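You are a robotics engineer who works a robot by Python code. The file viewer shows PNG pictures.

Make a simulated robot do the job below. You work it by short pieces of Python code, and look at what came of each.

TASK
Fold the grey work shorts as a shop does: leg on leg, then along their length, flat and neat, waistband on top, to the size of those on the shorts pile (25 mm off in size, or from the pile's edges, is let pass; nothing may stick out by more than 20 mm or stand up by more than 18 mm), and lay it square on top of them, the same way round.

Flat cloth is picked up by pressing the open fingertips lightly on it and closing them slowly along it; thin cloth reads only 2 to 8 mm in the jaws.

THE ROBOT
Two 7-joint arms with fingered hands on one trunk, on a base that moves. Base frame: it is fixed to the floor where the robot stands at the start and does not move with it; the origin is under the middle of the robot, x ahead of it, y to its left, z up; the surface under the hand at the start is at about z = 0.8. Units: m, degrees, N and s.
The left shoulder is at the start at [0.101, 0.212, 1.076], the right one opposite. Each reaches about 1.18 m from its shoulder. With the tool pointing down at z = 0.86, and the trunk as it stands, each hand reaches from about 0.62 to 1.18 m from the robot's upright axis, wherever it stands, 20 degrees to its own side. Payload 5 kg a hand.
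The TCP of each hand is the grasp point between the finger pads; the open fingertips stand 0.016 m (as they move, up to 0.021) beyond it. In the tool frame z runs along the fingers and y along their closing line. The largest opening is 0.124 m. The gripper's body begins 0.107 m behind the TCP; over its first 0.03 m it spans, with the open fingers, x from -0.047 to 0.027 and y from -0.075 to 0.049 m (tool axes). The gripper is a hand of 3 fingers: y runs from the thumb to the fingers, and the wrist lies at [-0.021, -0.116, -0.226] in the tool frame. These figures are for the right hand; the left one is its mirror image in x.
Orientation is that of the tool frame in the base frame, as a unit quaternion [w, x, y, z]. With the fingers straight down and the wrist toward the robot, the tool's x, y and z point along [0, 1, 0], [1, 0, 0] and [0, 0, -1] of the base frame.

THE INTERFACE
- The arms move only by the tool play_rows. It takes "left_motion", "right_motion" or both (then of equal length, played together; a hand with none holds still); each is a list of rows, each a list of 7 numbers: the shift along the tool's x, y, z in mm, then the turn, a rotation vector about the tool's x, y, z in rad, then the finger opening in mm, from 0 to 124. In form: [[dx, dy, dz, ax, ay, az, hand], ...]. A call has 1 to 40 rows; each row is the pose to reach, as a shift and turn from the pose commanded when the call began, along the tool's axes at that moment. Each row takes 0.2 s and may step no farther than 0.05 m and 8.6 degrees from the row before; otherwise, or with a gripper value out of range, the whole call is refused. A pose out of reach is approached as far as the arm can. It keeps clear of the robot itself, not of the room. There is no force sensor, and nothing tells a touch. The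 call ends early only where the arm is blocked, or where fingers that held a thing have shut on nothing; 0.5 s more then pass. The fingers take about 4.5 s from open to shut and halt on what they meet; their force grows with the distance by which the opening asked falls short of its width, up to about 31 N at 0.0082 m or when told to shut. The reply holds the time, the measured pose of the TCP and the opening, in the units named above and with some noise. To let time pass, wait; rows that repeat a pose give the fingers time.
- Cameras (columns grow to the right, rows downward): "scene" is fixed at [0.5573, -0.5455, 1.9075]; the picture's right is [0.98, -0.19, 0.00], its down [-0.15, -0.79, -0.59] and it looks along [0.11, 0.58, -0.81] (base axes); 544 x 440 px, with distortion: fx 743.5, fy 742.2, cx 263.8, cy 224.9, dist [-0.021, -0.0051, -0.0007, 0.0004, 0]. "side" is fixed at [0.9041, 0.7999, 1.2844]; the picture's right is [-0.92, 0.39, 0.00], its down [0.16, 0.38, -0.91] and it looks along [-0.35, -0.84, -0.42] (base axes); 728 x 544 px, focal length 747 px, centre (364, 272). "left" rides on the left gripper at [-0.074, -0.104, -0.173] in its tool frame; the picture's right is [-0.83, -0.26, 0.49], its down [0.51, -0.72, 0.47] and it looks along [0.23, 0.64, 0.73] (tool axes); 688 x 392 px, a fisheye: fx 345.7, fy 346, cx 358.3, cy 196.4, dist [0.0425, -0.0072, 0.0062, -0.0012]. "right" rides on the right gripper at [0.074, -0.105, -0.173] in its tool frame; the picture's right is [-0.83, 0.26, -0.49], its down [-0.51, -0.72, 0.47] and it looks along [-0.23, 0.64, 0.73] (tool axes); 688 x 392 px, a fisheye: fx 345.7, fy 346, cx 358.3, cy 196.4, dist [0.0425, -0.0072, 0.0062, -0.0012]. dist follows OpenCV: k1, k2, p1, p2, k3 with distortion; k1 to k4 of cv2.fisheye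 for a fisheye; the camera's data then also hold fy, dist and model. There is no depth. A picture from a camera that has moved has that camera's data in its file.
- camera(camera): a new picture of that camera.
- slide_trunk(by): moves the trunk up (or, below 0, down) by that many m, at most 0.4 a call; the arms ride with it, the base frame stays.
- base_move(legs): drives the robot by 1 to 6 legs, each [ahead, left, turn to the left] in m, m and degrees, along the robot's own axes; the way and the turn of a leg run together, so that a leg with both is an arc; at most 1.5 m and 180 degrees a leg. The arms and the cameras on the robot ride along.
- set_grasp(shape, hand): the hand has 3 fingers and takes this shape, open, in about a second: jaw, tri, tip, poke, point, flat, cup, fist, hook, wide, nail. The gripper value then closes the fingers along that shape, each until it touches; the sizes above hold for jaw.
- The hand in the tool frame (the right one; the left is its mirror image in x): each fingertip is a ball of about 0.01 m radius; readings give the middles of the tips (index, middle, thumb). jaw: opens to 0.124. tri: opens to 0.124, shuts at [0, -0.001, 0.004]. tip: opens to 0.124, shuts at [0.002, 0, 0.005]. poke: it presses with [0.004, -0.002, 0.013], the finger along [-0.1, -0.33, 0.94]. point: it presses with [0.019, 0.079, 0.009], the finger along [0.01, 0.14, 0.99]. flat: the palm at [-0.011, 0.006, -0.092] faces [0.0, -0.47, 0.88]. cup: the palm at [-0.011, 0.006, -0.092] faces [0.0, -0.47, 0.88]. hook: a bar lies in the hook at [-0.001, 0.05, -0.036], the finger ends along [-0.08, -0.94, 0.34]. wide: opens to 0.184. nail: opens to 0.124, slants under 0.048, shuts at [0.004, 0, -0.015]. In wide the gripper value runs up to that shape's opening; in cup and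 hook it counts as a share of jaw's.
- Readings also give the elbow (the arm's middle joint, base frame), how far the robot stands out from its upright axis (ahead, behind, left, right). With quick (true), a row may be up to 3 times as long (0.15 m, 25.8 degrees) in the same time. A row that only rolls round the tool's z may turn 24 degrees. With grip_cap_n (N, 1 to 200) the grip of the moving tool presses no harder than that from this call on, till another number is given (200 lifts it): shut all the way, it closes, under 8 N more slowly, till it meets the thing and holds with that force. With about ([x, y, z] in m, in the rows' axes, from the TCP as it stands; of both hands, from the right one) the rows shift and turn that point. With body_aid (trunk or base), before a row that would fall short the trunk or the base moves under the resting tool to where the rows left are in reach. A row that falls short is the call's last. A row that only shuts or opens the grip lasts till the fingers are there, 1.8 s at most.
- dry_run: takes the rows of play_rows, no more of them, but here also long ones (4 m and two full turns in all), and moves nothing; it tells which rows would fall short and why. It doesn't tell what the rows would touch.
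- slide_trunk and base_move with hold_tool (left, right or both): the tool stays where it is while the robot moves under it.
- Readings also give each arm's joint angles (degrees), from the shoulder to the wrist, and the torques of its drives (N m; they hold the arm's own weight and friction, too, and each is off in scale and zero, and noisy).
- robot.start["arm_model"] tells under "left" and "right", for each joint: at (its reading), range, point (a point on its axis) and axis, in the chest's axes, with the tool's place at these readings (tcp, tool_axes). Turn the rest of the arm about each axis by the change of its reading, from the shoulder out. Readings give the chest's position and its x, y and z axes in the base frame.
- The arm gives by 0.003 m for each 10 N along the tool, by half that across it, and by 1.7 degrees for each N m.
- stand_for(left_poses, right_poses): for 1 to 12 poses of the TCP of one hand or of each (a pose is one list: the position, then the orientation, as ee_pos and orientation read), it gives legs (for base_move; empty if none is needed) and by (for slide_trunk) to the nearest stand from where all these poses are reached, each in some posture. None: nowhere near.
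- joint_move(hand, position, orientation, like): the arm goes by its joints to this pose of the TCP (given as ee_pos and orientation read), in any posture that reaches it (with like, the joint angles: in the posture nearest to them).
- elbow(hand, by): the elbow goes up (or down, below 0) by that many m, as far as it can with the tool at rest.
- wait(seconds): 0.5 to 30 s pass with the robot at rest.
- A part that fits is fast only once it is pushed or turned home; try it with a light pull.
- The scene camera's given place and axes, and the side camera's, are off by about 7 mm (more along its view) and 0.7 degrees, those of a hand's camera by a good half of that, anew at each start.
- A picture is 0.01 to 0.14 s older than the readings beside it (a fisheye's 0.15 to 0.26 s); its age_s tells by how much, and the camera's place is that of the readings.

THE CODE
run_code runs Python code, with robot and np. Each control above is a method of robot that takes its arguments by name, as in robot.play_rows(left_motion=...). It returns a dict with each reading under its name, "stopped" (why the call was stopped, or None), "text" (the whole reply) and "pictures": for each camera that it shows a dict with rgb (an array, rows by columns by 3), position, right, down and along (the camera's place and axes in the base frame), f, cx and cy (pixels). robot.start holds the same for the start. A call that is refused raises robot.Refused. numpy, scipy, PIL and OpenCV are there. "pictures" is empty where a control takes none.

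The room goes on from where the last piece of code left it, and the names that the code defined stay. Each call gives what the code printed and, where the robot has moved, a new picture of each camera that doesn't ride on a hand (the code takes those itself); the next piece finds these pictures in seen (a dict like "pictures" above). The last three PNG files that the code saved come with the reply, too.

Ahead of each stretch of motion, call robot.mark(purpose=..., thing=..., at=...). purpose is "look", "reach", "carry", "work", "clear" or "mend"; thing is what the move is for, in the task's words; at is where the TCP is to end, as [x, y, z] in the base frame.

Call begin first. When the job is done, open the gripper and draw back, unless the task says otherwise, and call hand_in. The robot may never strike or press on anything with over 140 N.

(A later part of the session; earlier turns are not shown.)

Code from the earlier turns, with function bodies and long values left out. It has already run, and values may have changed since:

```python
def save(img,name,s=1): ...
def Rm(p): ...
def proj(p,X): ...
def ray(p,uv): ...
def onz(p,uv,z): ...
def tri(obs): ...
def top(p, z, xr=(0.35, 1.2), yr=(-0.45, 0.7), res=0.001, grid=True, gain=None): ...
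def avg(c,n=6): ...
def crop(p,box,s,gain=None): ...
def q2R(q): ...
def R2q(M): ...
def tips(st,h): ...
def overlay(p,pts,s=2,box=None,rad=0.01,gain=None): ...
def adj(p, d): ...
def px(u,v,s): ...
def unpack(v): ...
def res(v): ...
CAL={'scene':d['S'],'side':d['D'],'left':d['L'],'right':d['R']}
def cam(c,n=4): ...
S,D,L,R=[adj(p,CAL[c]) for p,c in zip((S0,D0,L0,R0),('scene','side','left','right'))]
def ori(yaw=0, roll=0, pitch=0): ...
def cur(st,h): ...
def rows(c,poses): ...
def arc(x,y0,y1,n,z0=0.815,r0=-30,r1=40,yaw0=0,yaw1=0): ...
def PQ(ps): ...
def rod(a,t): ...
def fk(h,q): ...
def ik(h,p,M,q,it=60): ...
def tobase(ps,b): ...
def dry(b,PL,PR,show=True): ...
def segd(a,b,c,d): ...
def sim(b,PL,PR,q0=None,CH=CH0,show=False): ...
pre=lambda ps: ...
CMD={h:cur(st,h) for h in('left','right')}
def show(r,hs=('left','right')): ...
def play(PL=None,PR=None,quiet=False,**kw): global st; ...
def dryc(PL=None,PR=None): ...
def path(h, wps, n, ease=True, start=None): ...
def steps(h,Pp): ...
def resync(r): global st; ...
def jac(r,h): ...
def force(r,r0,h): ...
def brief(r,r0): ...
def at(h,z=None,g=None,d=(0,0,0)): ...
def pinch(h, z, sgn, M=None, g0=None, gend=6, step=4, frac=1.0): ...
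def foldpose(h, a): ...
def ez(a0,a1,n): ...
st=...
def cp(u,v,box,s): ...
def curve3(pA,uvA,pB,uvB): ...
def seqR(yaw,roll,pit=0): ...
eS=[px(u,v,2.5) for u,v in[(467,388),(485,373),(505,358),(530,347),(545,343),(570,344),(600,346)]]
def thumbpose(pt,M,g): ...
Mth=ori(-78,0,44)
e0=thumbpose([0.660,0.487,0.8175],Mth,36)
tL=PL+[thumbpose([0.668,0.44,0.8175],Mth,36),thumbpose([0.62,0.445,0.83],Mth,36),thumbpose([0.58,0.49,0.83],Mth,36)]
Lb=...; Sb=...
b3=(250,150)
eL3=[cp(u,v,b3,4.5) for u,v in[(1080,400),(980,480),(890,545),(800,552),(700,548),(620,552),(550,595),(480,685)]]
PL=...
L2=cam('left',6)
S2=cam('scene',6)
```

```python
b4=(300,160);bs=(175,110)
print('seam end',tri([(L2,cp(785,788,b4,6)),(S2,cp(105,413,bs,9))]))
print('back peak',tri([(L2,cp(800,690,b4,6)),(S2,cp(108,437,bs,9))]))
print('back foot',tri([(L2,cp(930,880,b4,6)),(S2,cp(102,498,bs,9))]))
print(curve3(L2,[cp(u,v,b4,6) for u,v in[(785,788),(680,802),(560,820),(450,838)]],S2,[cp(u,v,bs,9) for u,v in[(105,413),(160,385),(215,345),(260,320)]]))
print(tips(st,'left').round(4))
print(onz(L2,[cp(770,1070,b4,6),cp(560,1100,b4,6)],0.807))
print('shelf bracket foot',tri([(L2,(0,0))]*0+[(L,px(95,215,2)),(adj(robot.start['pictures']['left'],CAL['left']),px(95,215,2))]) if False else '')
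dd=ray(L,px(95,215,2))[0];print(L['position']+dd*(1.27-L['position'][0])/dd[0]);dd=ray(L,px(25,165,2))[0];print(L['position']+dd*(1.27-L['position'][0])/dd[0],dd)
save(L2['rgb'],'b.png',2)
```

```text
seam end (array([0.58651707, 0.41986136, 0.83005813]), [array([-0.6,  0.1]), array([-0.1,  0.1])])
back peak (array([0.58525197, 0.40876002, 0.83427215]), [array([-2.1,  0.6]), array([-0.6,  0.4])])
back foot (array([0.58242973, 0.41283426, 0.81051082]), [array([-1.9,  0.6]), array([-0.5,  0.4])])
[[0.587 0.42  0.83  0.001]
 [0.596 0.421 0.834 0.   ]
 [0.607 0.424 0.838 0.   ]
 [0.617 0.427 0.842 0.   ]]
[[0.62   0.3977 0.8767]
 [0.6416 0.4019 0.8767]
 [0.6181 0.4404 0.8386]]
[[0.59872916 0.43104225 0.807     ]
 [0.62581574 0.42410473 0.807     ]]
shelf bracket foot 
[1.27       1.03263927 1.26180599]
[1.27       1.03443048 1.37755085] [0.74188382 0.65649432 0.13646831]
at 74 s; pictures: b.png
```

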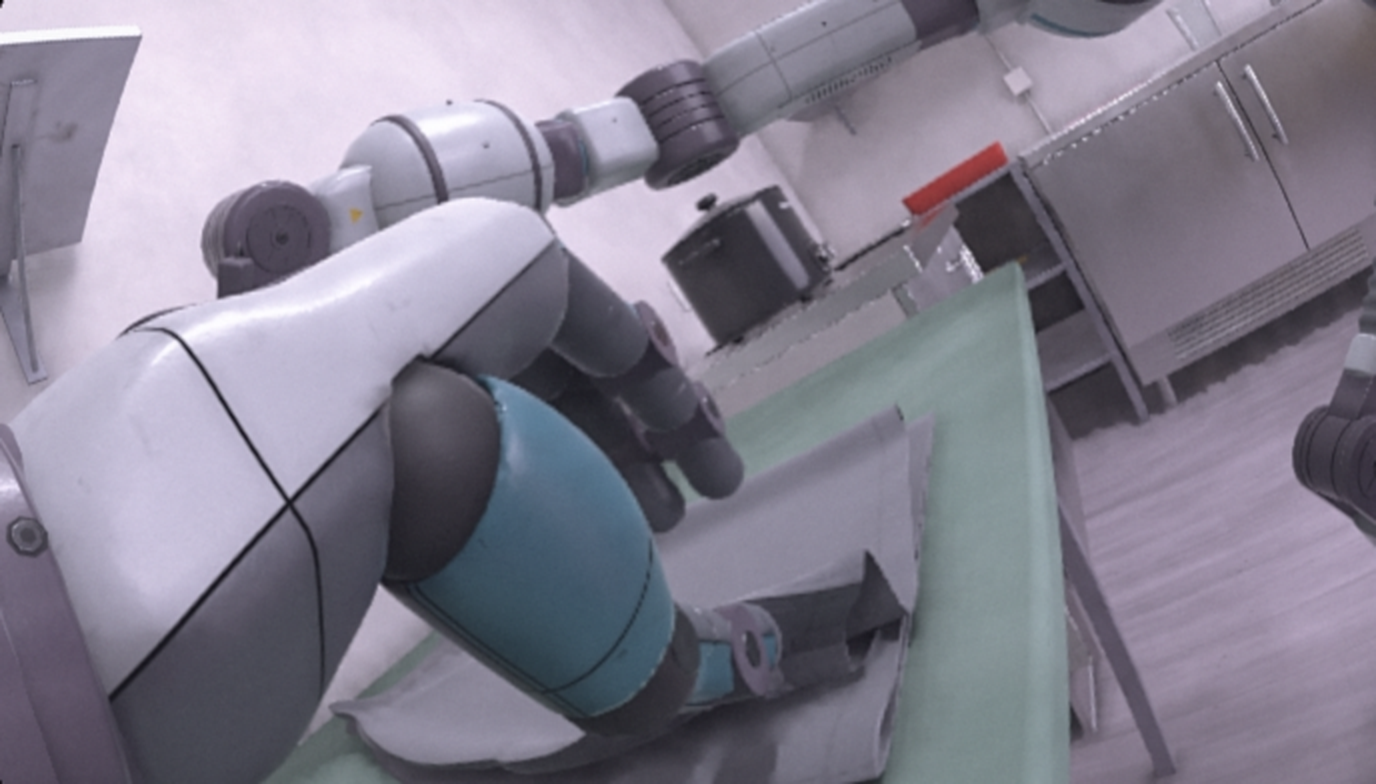

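```python
M2=ori(-84,0,16);tp=[0.604,0.4345,0.8275]
PL=path('left',[thumbpose([0.611,0.438,0.834],ori(-81,0,30),36),thumbpose(tp,M2,36)],6)
for g in (30,24,18,12,6):
    PL.append(thumbpose(tp,M2,g))
l=thumbpose(tp,M2,3);PL+=[(l[0],M2,0)]*4
print(steps('left',PL),l[0])
r=play(PL,grip_cap_n=10)
L2=cam('left',4)
save(crop(L2,(300,160,530,350),6,(20,1.5)),'a.png')
```

```text
(np.float64(0.007), np.float64(6.2)) [0.60511931 0.42385043 0.83369143]
t 77.4 stopped None base [0.0759, -0.0513, 22.1] chest [0.1549, -0.0165, 1.0873]
left [0.605  0.4232 0.8343] err mm [-0.1 -0.7  0.6] deg [-0.2 -0.1 -0.2] open 0.0 elbow [0.172, 0.6431, 0.9531]
   tips [[-0.009, 0.0071, 0.0061], [0.0153, 0.005, 0.0061], [-0.0001, -0.0119, 0.0051]] q [95.8, 58.6, -54.7, 97.0, 126.1, -83.2, -72.5] tau [33.99, 14.75, 19.45, 2.42, 1.55, 0.28, -0.11]
right [1.0001 0.3298 0.9209] err mm [ 0.1 -0.2  0.9] deg [0.  0.  0.1] open 0.049 elbow [0.7191, -0.1281, 1.1251]
   tips [[0.008, 0.0342, 0.0045], [-0.0162, 0.0346, 0.0054], [-0.0011, -0.0361, 0.0036]] q [133.0, 16.6, -92.0, 65.9, -114.6, 68.2, -141.9] tau [64.78, 3.42, 15.42, -0.16, -0.53, -0.17, -0.14]
at 78 s; pictures: scene, side, a.png
```

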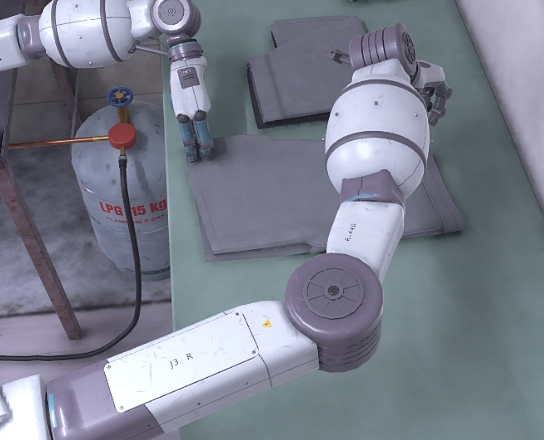

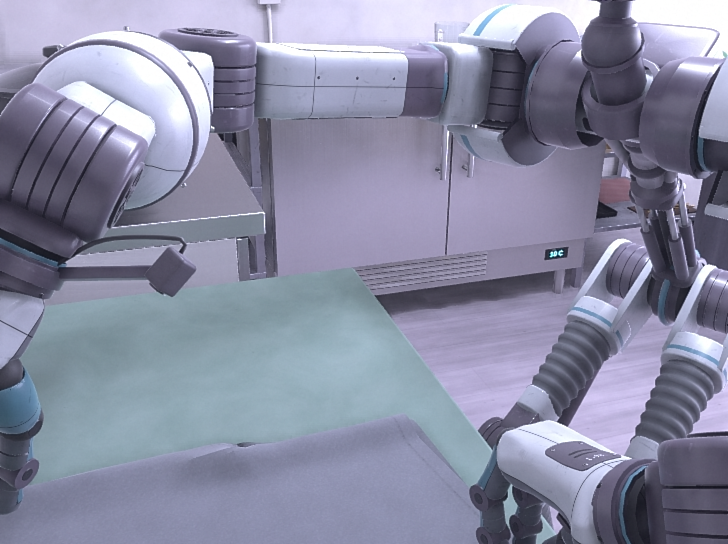

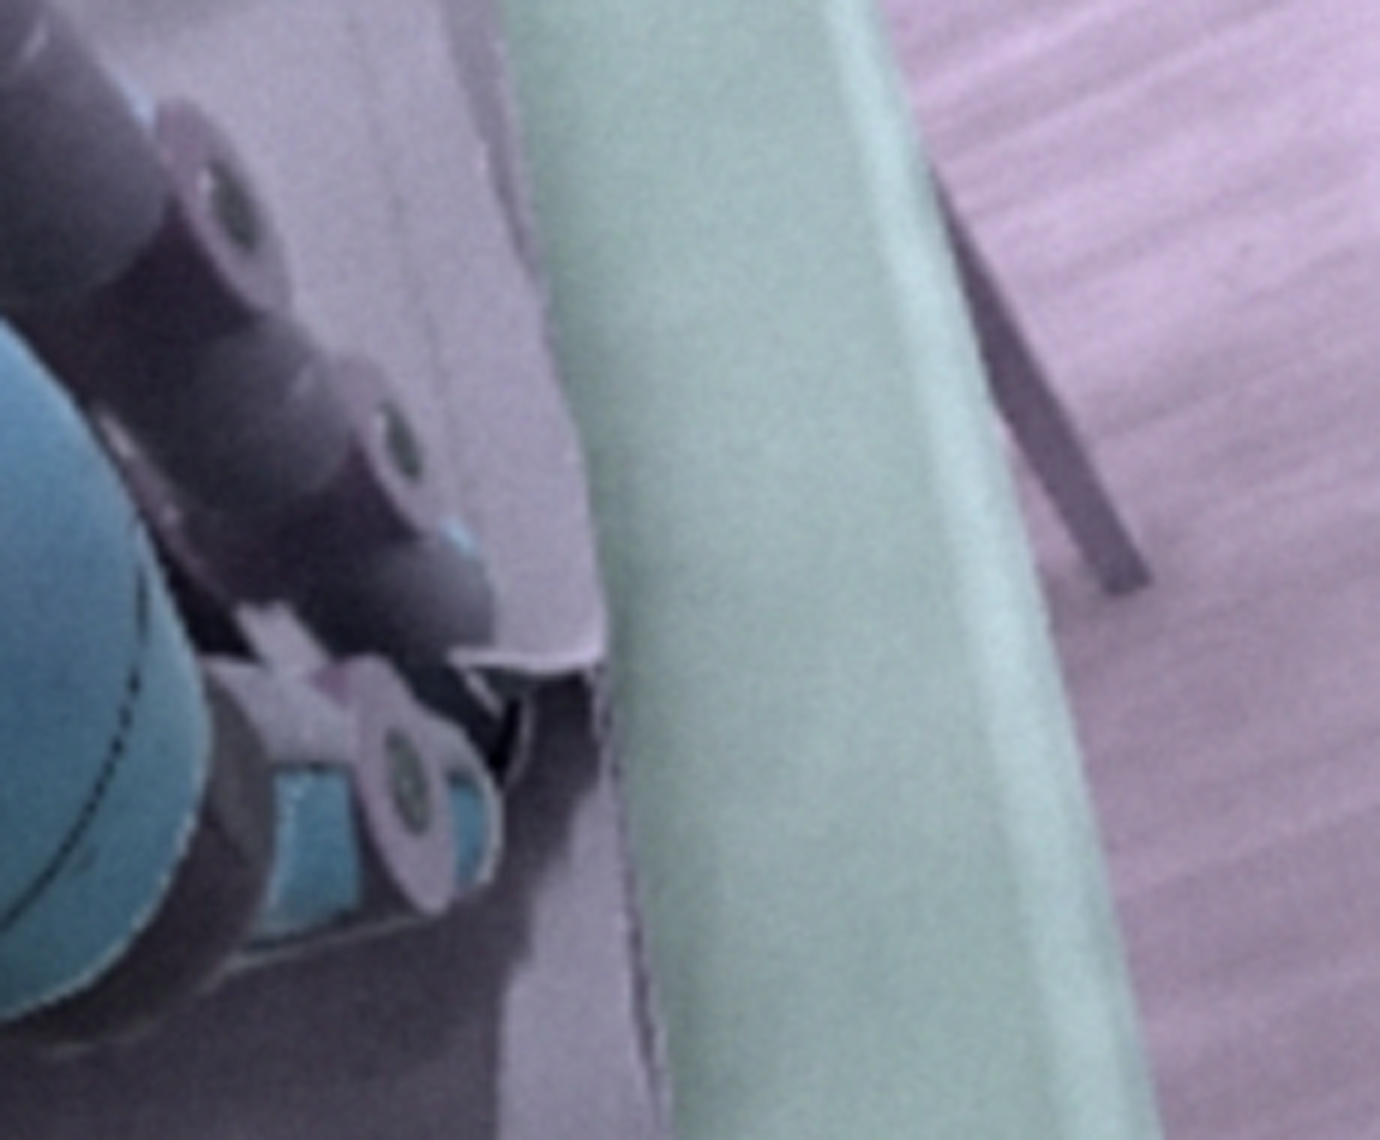

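```python
M3=ori(-82,0,40)
PL=path('left',[([0.601,0.445,0.834],ori(-83,0,28),0),([0.599,0.463,0.827],M3,0)],8)
r=play(PL)
L2=cam('left',4);S2=cam('scene',5)
save(crop(L2,(300,160,530,350),6,(20,1.5)),'a.png');save(crop(S2,(175,110,335,275),7,(50,2.2)),'c.png')
```

```text
t 79.7 stopped None base [0.0759, -0.0513, 22.1] chest [0.1549, -0.0166, 1.088]
left [0.5987 0.4633 0.8273] err mm [-0.3  0.3  0.3] deg [ 0.  -0.1 -0. ] open 0.0 elbow [0.1489, 0.635, 0.916]
   tips [[-0.0095, 0.0074, 0.0057], [0.0158, 0.0034, 0.0056], [-0.0001, -0.0111, 0.0057]] q [85.8, 58.6, -48.6, 84.7, 146.5, -86.6, -86.4] tau [33.65, 20.62, 18.6, 3.75, 1.83, -0.04, -0.07]
right [1.0002 0.3298 0.9208] err mm [ 0.2 -0.2  0.8] deg [0.  0.  0.1] open 0.049 elbow [0.719, -0.128, 1.126]
   tips [[0.008, 0.0342, 0.0045], [-0.0162, 0.0346, 0.0054], [-0.0011, -0.0361, 0.0036]] q [132.9, 16.6, -92.0, 65.9, -114.7, 68.1, -141.9] tau [65.53, 2.65, 14.43, -1.0, -0.78, -0.08, 0.09]
at 80 s; pictures: scene, side, a.png, c.png
```

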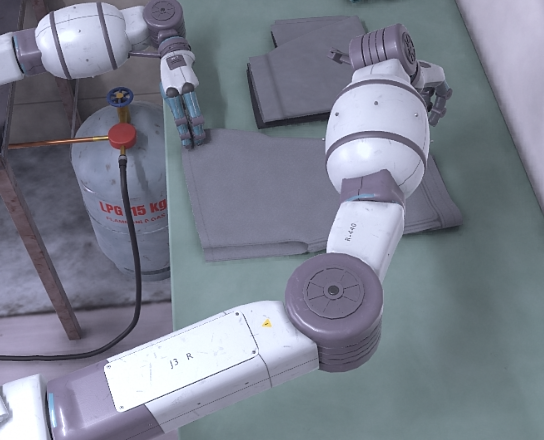

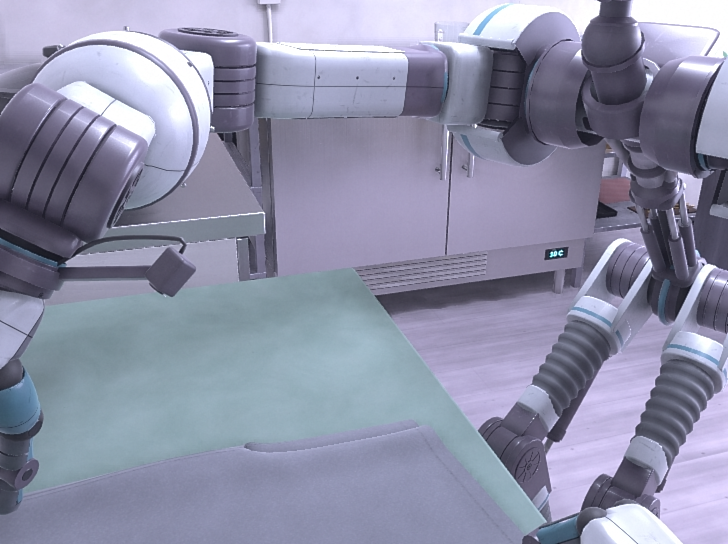

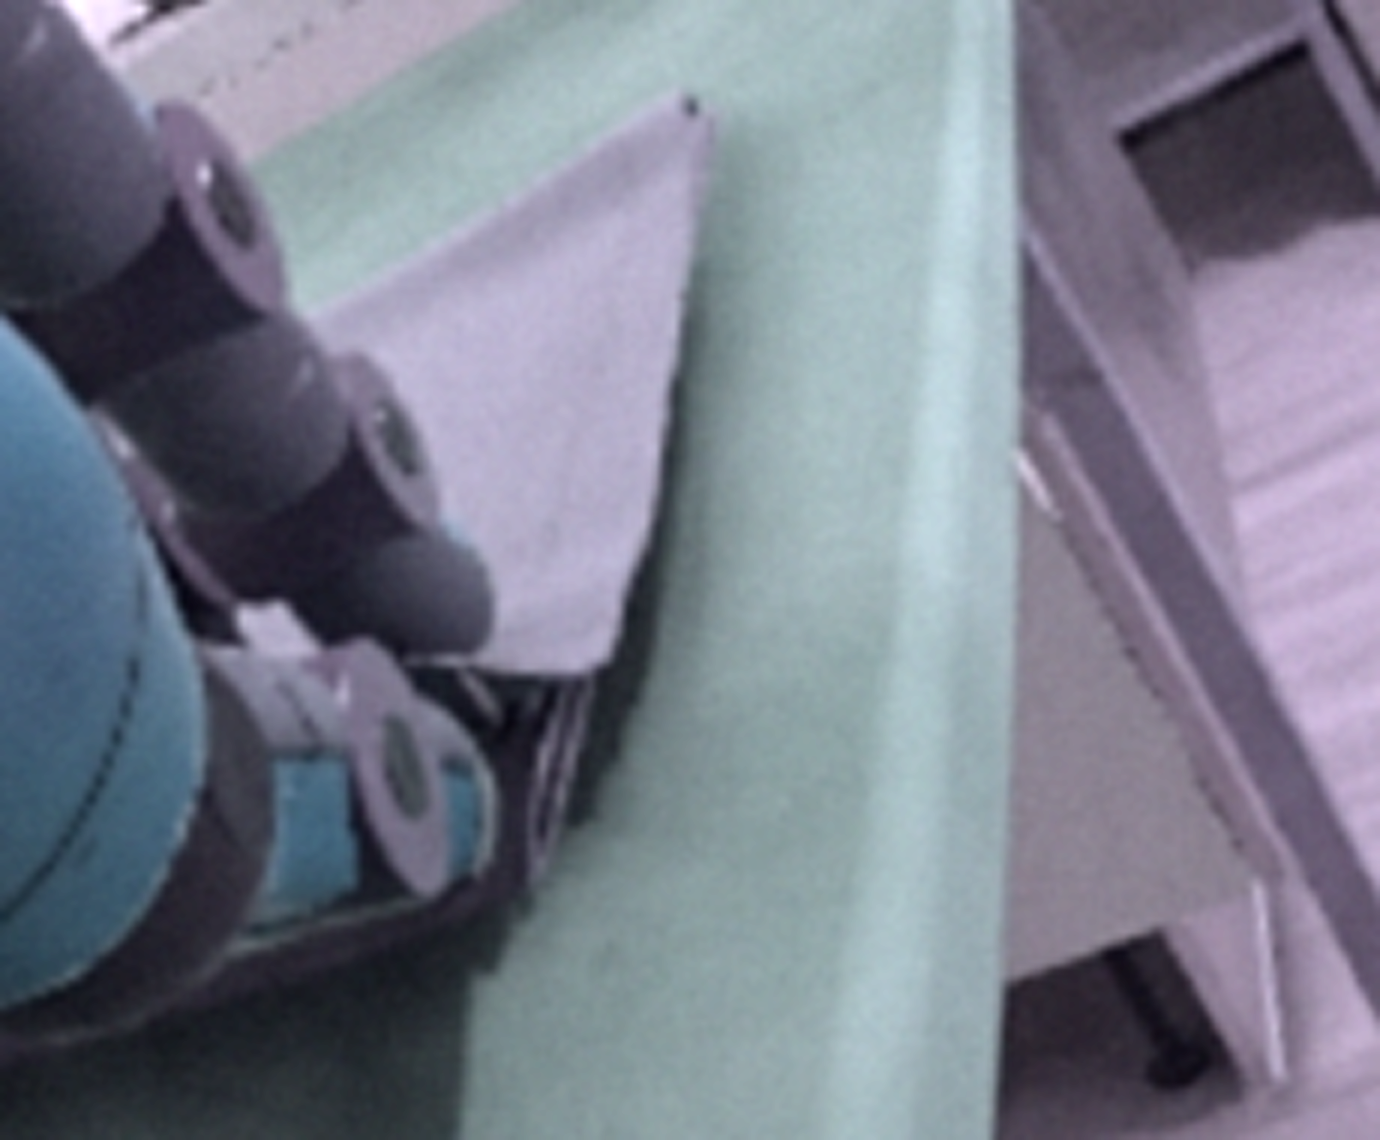

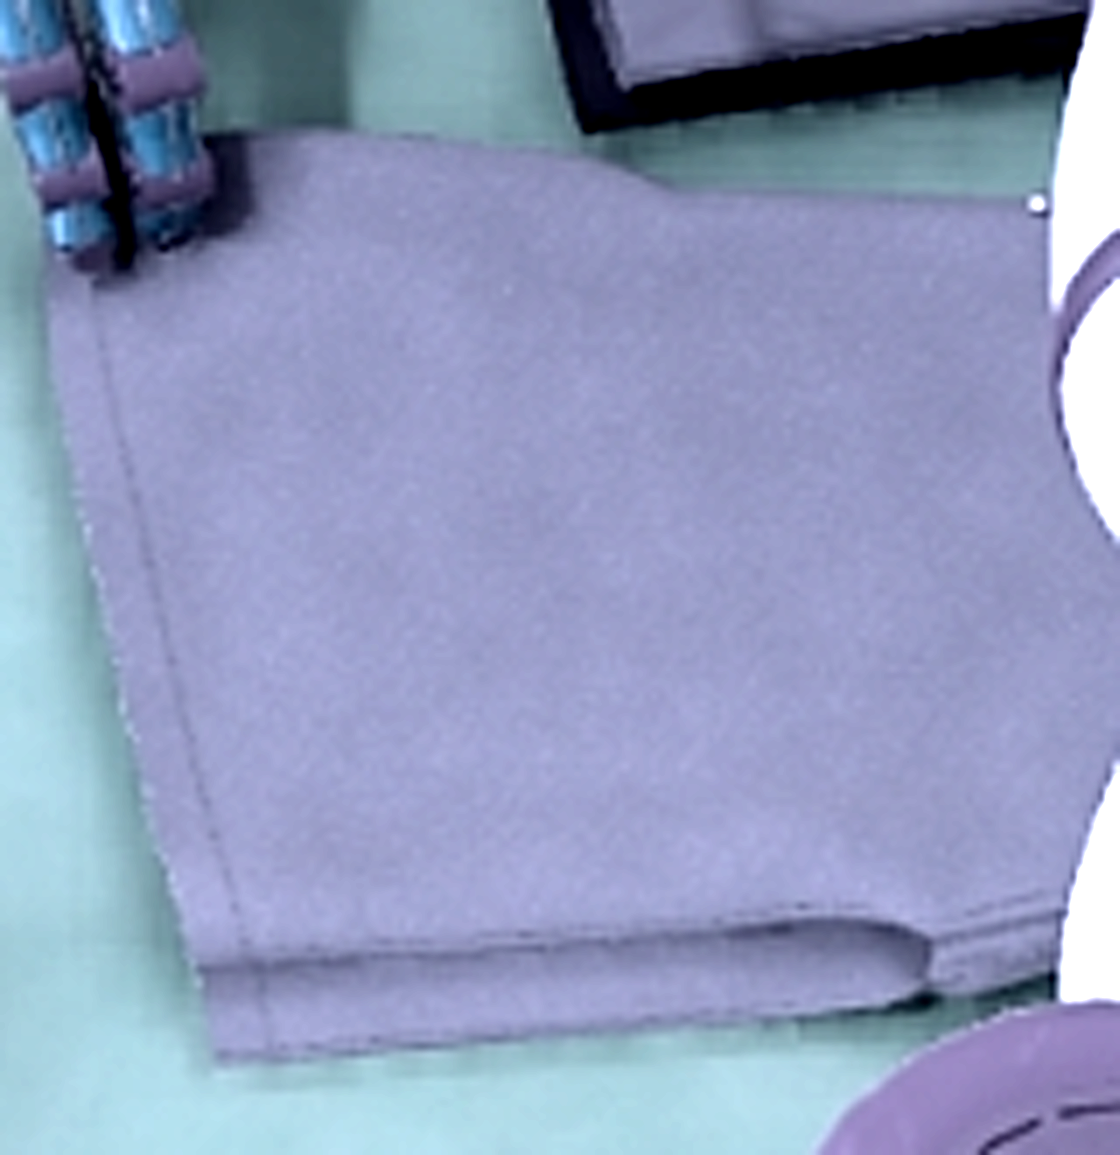

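```python
R2=cam('right',5);D2=cam('side',5)
a=top(S2,0.807,xr=(0.52,1.12),yr=(0.1,0.55),res=0.0007,gain=(20,1.7));b=top(R2,0.807,xr=(0.52,1.12),yr=(0.1,0.55),res=0.0007,gain=(20,1.7))
save(np.hstack([a,b]),'a.png')
save(np.vstack([L2['rgb'],R2['rgb']]),'b.png',1.7)
save(crop(D2,(0,390,560,544),2.5,(90,3)),'c.png')
```

```text
at 80 s; pictures: a.png, b.png, c.png
```

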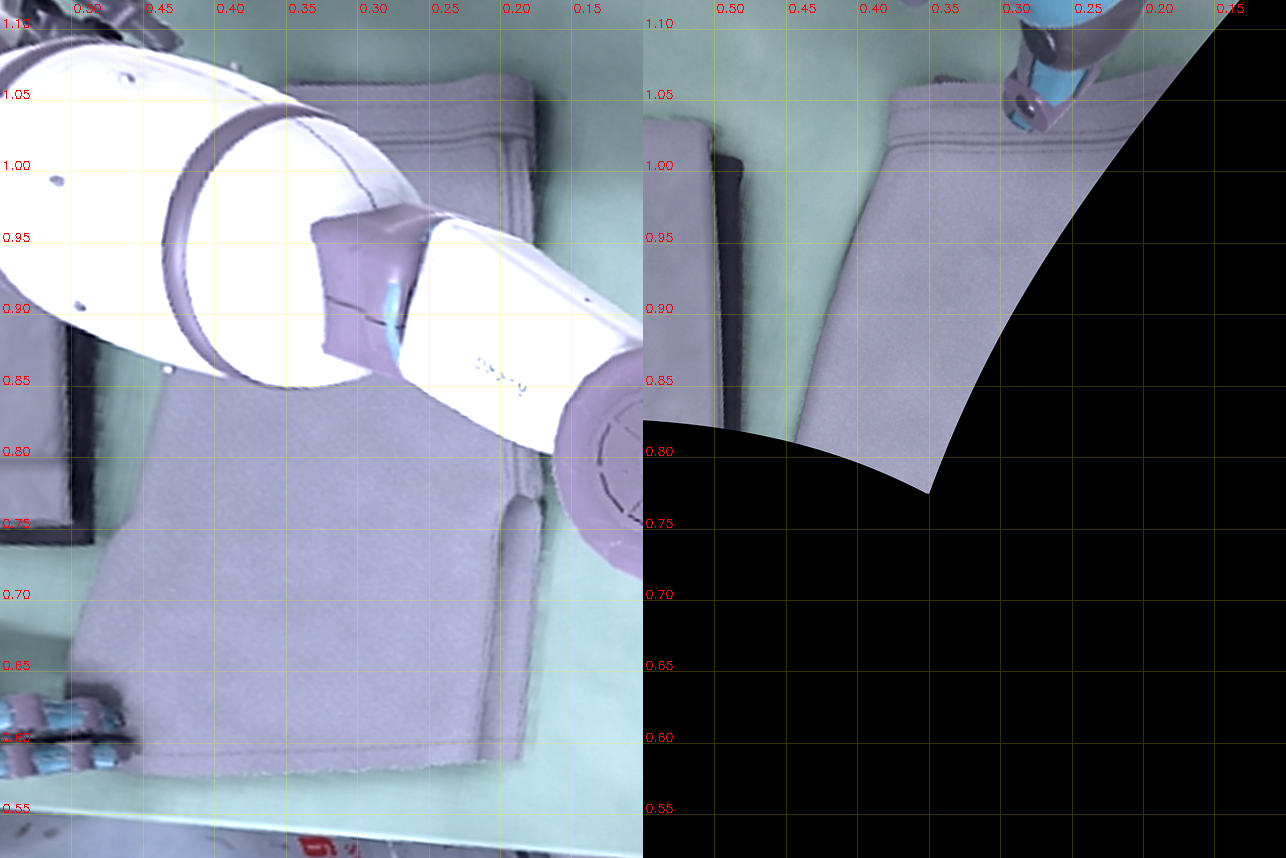

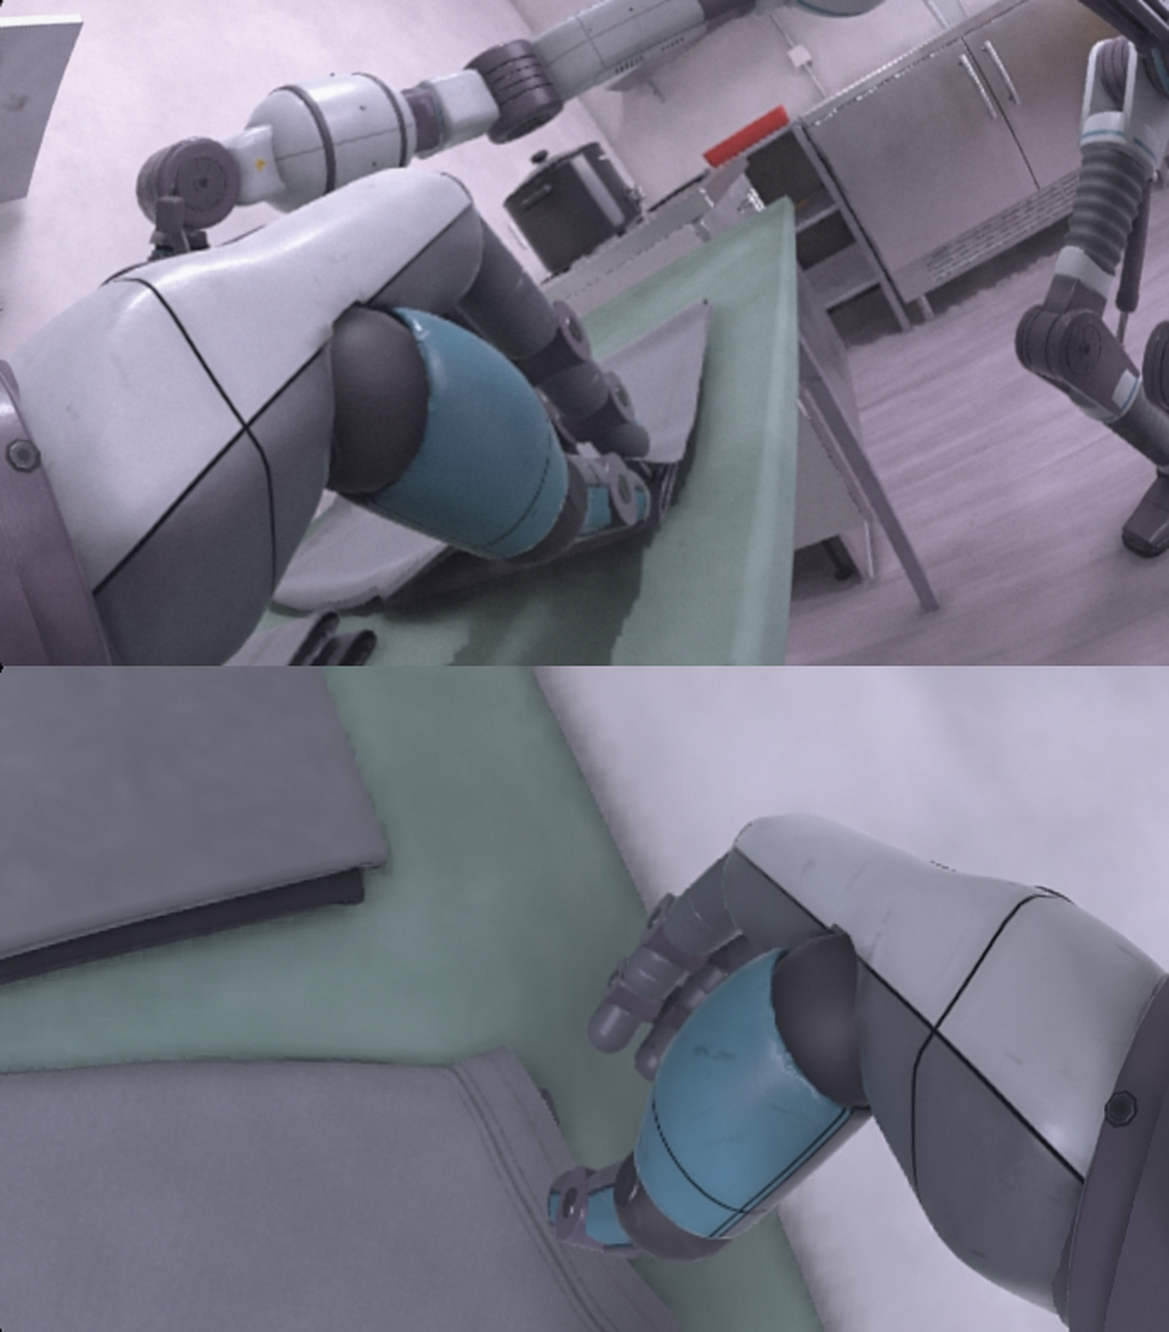

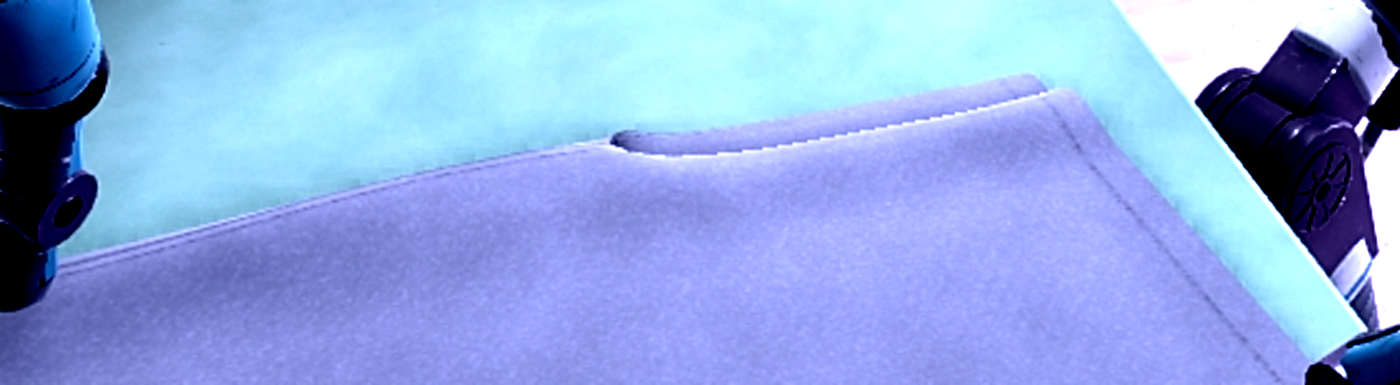

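```python
l=(CMD['left'][0],M3,0)
PL=[(l[0]+[0,g*0.0002,g*0.0003],M3,g) for g in (6,12,18,24)]
PL+=path('left',[([0.600,0.495,0.85],ori(-80,0,34),36),([0.63,0.50,0.93],ori(-55,0,10),50)],10,start=PL[-1])
dR=np.array([0.87,0.275,0.828])
PR=path('right',[(dR+[0.02,0.01,0.05],ori(12,2),85),(dR,ori(5,0,0.8),90)],14)
print(steps('left',PL),steps('right',PR))
if dryc(PL,PR):
    robot.mark(purpose='mend',thing="grey work shorts: slide the top leg back onto the lower leg",at=[0.875,0.25,0.82])
    r=play(PL,PR);r0=st
    L2=cam('left',5);S2=cam('scene',5);R2=cam('right',5)
    save(np.vstack([L2['rgb'],R2['rgb']]),'b.png',1.7);save(crop(S2,(175,110,335,275),7,(50,2.2)),'c.png')
```

```text
(np.float64(0.016), np.float64(5.4)) (np.float64(0.017), np.float64(3.3))
dry: every row is in reach
t 83.1 stopped None base [0.0759, -0.0513, 22.1] chest [0.155, -0.0167, 1.0875]
left [0.6302 0.4995 0.9306] err mm [ 0.2 -0.5  0.6] deg [-0.1 -0.1  0.1] open 0.0488 elbow [0.1341, 0.6592, 1.0071]
   tips [[-0.0093, 0.0338, 0.0057], [0.0157, 0.0345, 0.0051], [0.0001, -0.0365, 0.0038]] q [103.8, 65.3, -53.2, 98.9, 116.9, -73.9, -47.1] tau [31.61, 13.53, 19.84, 0.67, 1.14, 0.91, -0.16]
right [0.8698 0.2746 0.8288] err mm [-0.2 -0.4  0.8] deg [ 0.2 -0.1 -0.1] open 0.089 elbow [0.728, -0.199, 1.0879]
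   tips [[0.0093, 0.054, 0.0051], [-0.0163, 0.0551, 0.0056], [0.0003, -0.0553, 0.0042]] q [128.7, 25.2, -95.5, 94.9, -126.6, 83.9, -89.7] tau [57.73, 3.91, 17.7, -0.77, -0.98, 0.44, -0.04]
at 83 s; pictures: scene, side, b.png, c.png
```

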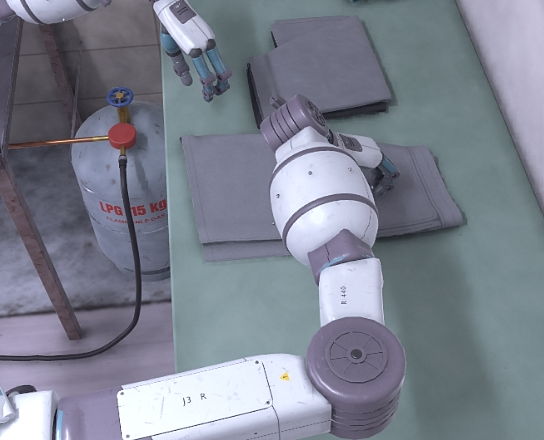

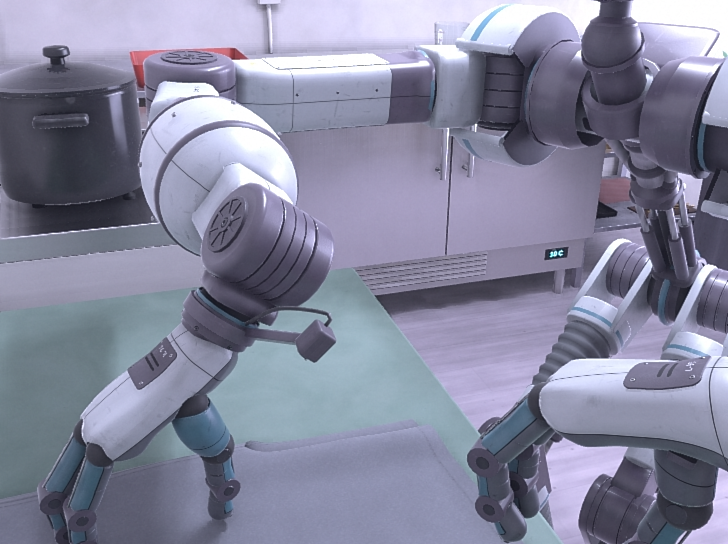

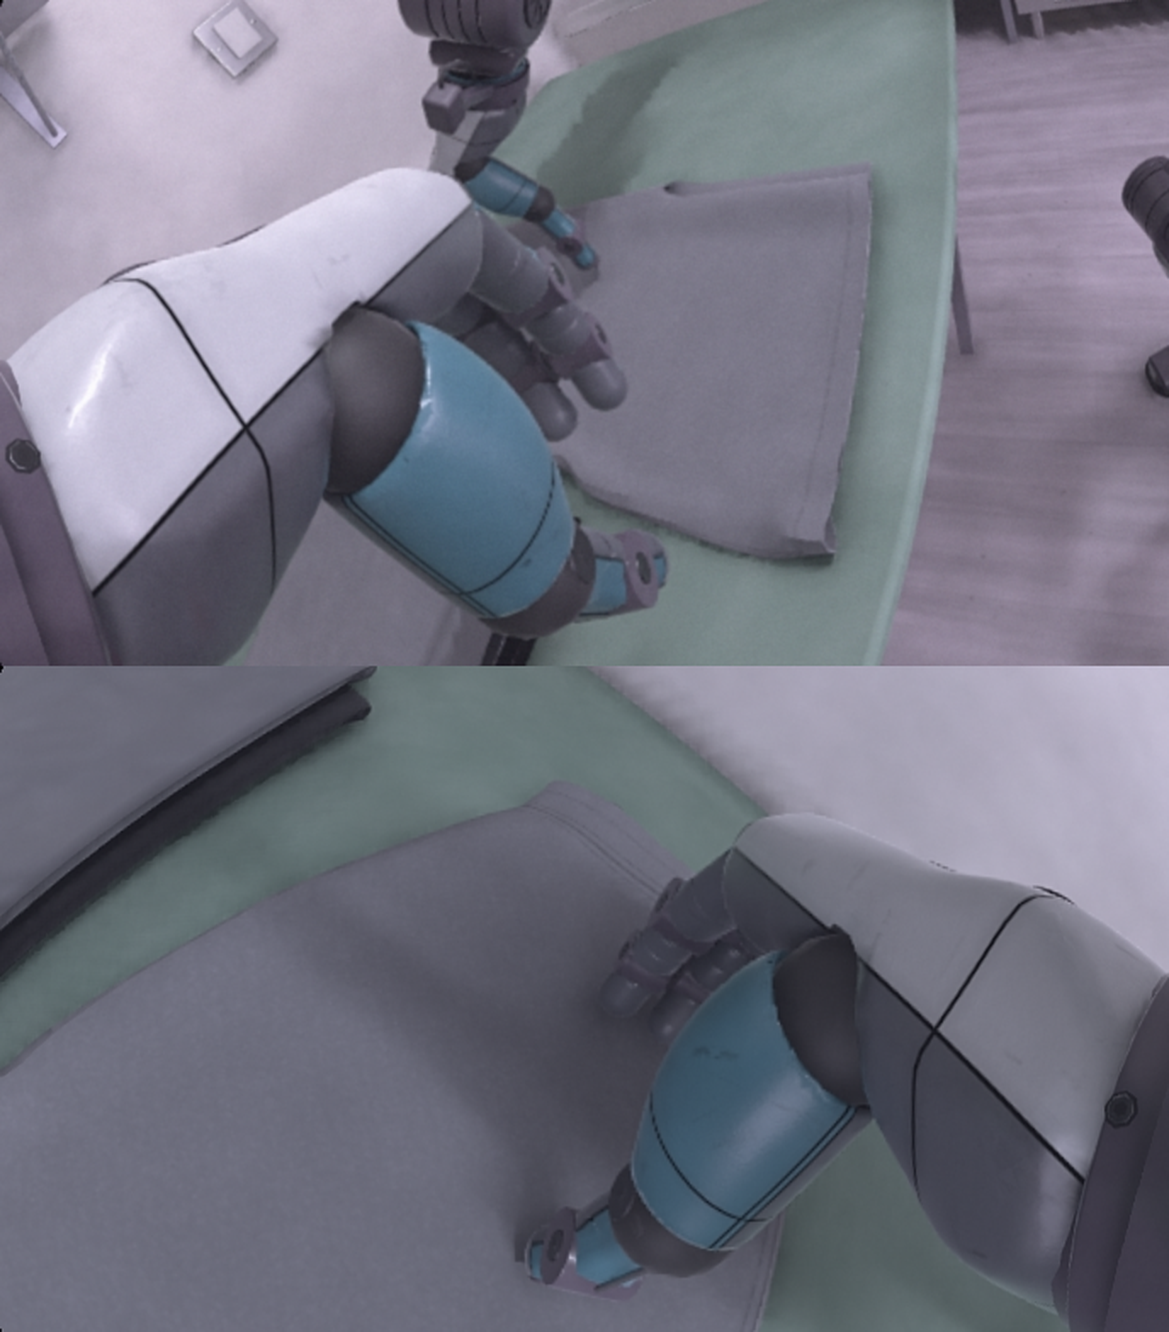

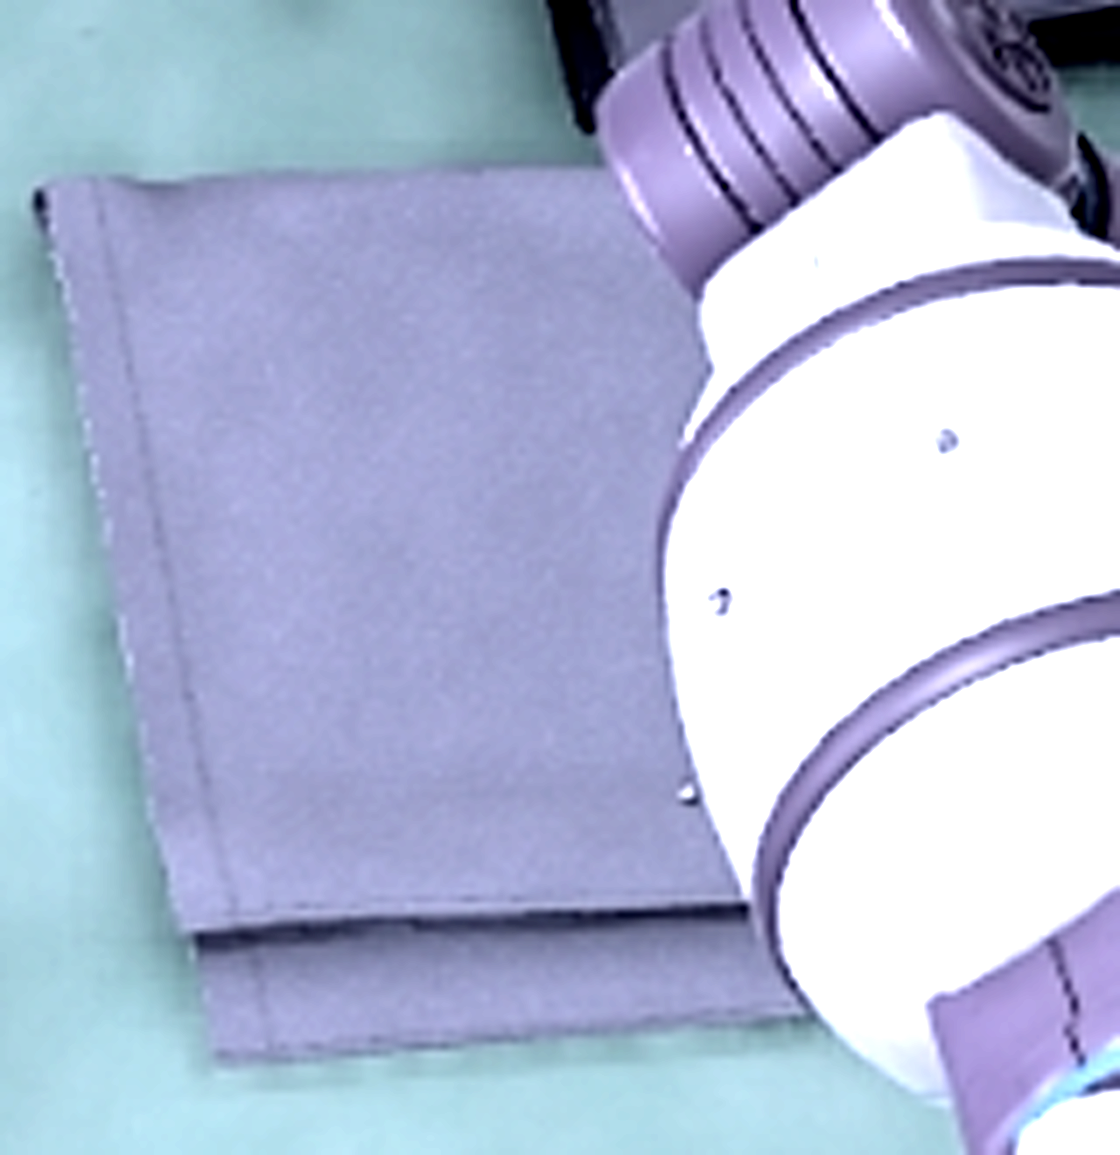

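```python
Sp=S2
r=play(None,[at('right',0.8235),at('right',0.8205)],quiet=True);brief(r,r0)
Fz=force(r,r0,'right')[2];ez_=r['right_ee_pos'][2]-CMD['right'][0][2]
print(Fz,ez_,r['right_fingertips'])
```

```text
left [0.6302 0.4996 0.9308] err [ 0.2 -0.4  0.8] F [-0.2  0.4  0.1] open 0.0488 tipz [0.0057, 0.0051, 0.0038] tau [31.5, 13.02, 19.82, 0.5, 1.26, 0.94, -0.19]
right [0.8701 0.2749 0.8214] err [ 0.1 -0.1  0.9] F [ 0.4 -0.7  0.5] open 0.089 tipz [0.0051, 0.0056, 0.0043] tau [57.28, 2.73, 17.31, -0.12, -1.02, 0.36, -0.04]
0.5139771853935154 0.0009000000000000119 [[0.0093, 0.054, 0.0051], [-0.0163, 0.0551, 0.0056], [0.0, -0.0558, 0.0043]]
at 84 s; pictures: scene, side
```

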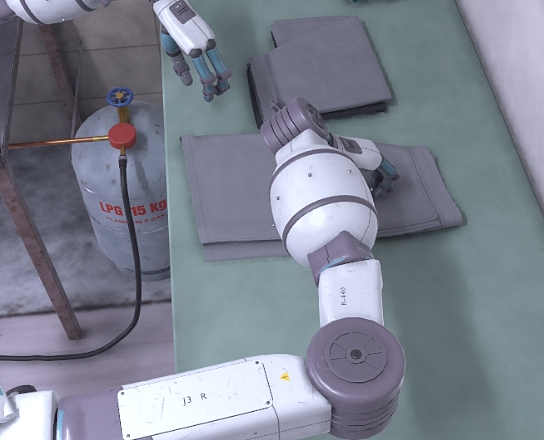

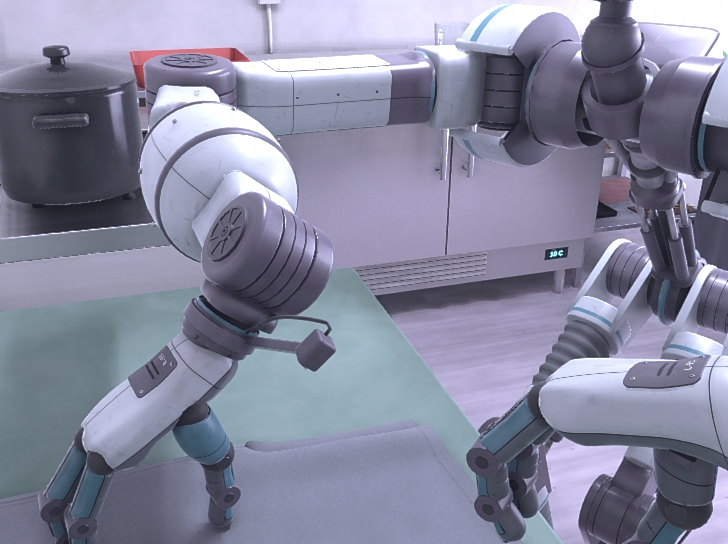

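```python
PR=[at('right',0.8185)]+[at('right',0.8185,d=(0.003*k/3,-0.013*k/3,0)) for k in(1,2,3)]
r=play(None,PR,quiet=True);brief(r,r0)
S2=cam('scene',5)
def cmp(A,B,**kw):
    return np.hstack([top(p,0.807,xr=(0.52,1.12),yr=(0.1,0.55),res=0.0007,gain=(20,1.7)) for p in(A,B)])
save(cmp(Sp,S2),'a.png')
```

```text
left [0.6301 0.4994 0.9309] err [ 0.1 -0.6  0.9] F [ 0.1  0.1 -0.1] open 0.0488 tipz [0.0057, 0.0051, 0.0038] tau [32.33, 13.01, 19.78, 0.75, 1.09, 0.83, -0.13]
right [0.8735 0.262  0.82  ] err [0.5 0.  1.5] F [ 1.3 -0.4  0.5] open 0.089 tipz [0.0051, 0.0056, 0.0043] tau [56.24, 1.94, 17.84, 0.13, -0.89, 0.49, -0.29]
at 85 s; pictures: scene, side, a.png
```

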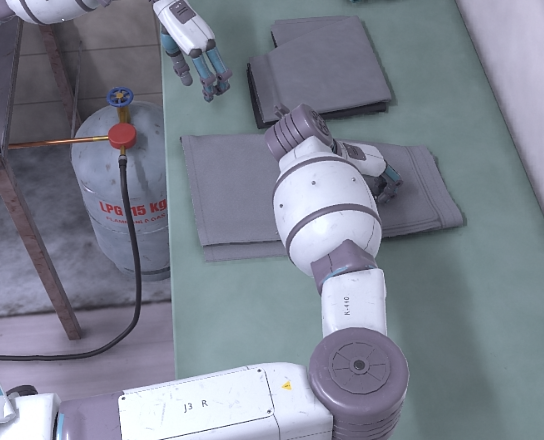

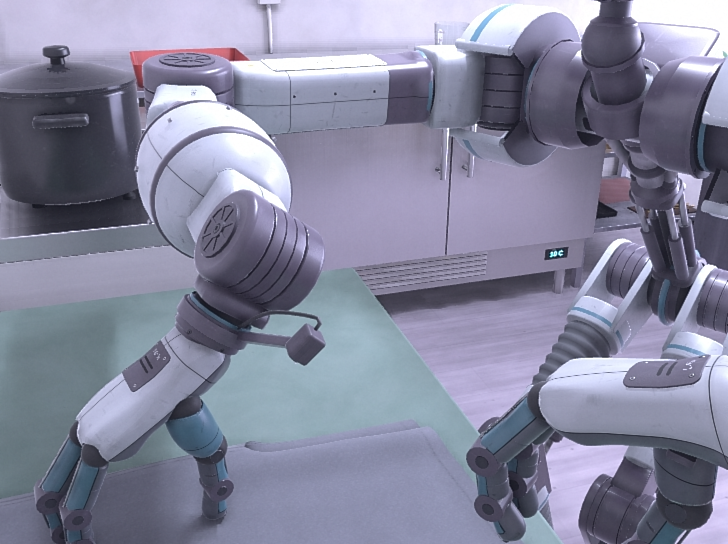

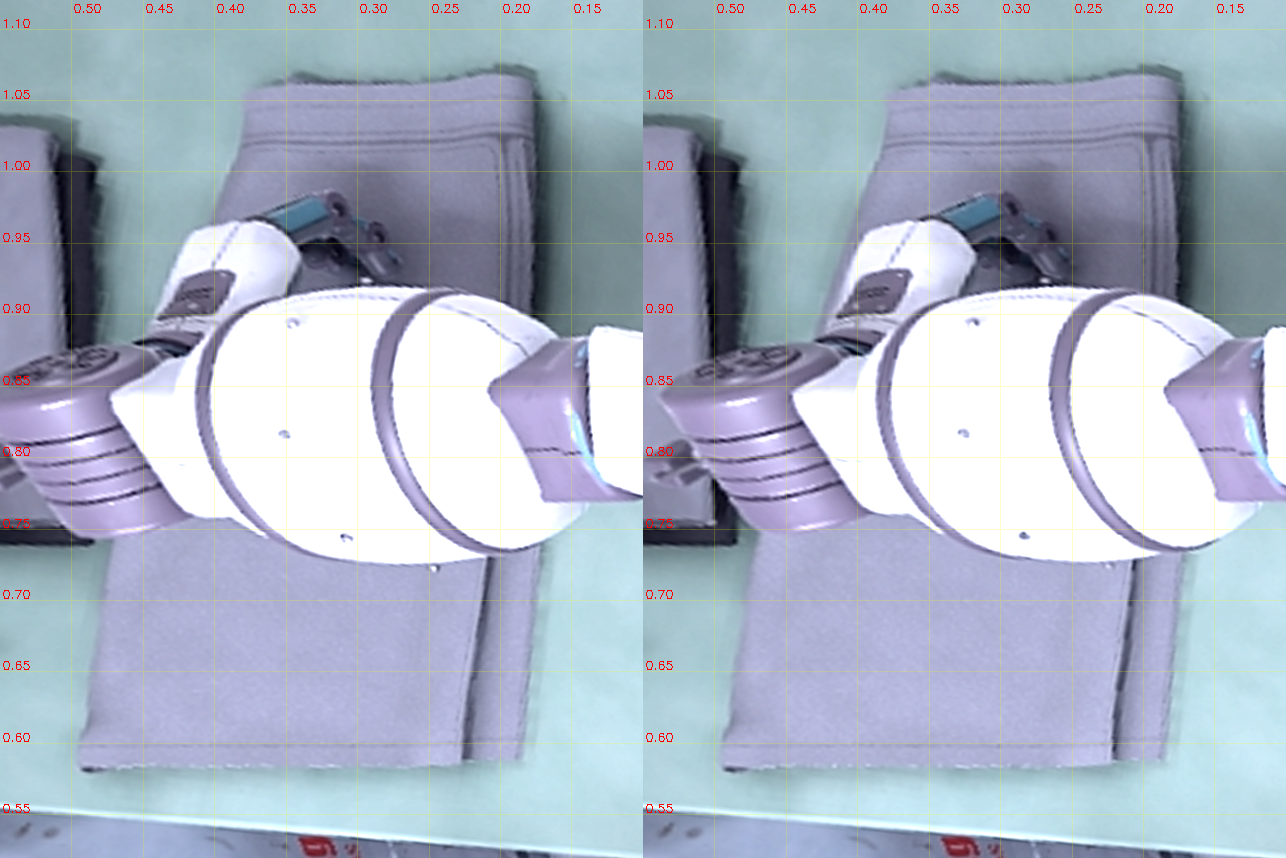

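```python
PR=[at('right',0.8163)]+[at('right',0.8163,d=(0.003*k/3,-0.014*k/3,0)) for k in(1,2,3)]
r=play(None,PR,quiet=True);brief(r,r0)
S2=cam('scene',5)
save(cmp(Sp,S2),'a.png')
```

```text
left [0.6299 0.4994 0.9311] err [-0.1 -0.6  1.1] F [ 0.2 -0.2 -0.1] open 0.0488 tipz [0.0057, 0.0051, 0.0038] tau [32.02, 13.46, 19.81, 0.61, 1.07, 0.82, -0.12]
right [0.8755 0.2483 0.8184] err [-0.5  0.3  2.1] F [-0.6  0.1  4.5] open 0.089 tipz [0.0051, 0.0055, 0.0042] tau [54.16, 3.67, 14.98, -0.26, -0.91, 0.69, -0.14]
at 86 s; pictures: scene, side, a.png
```

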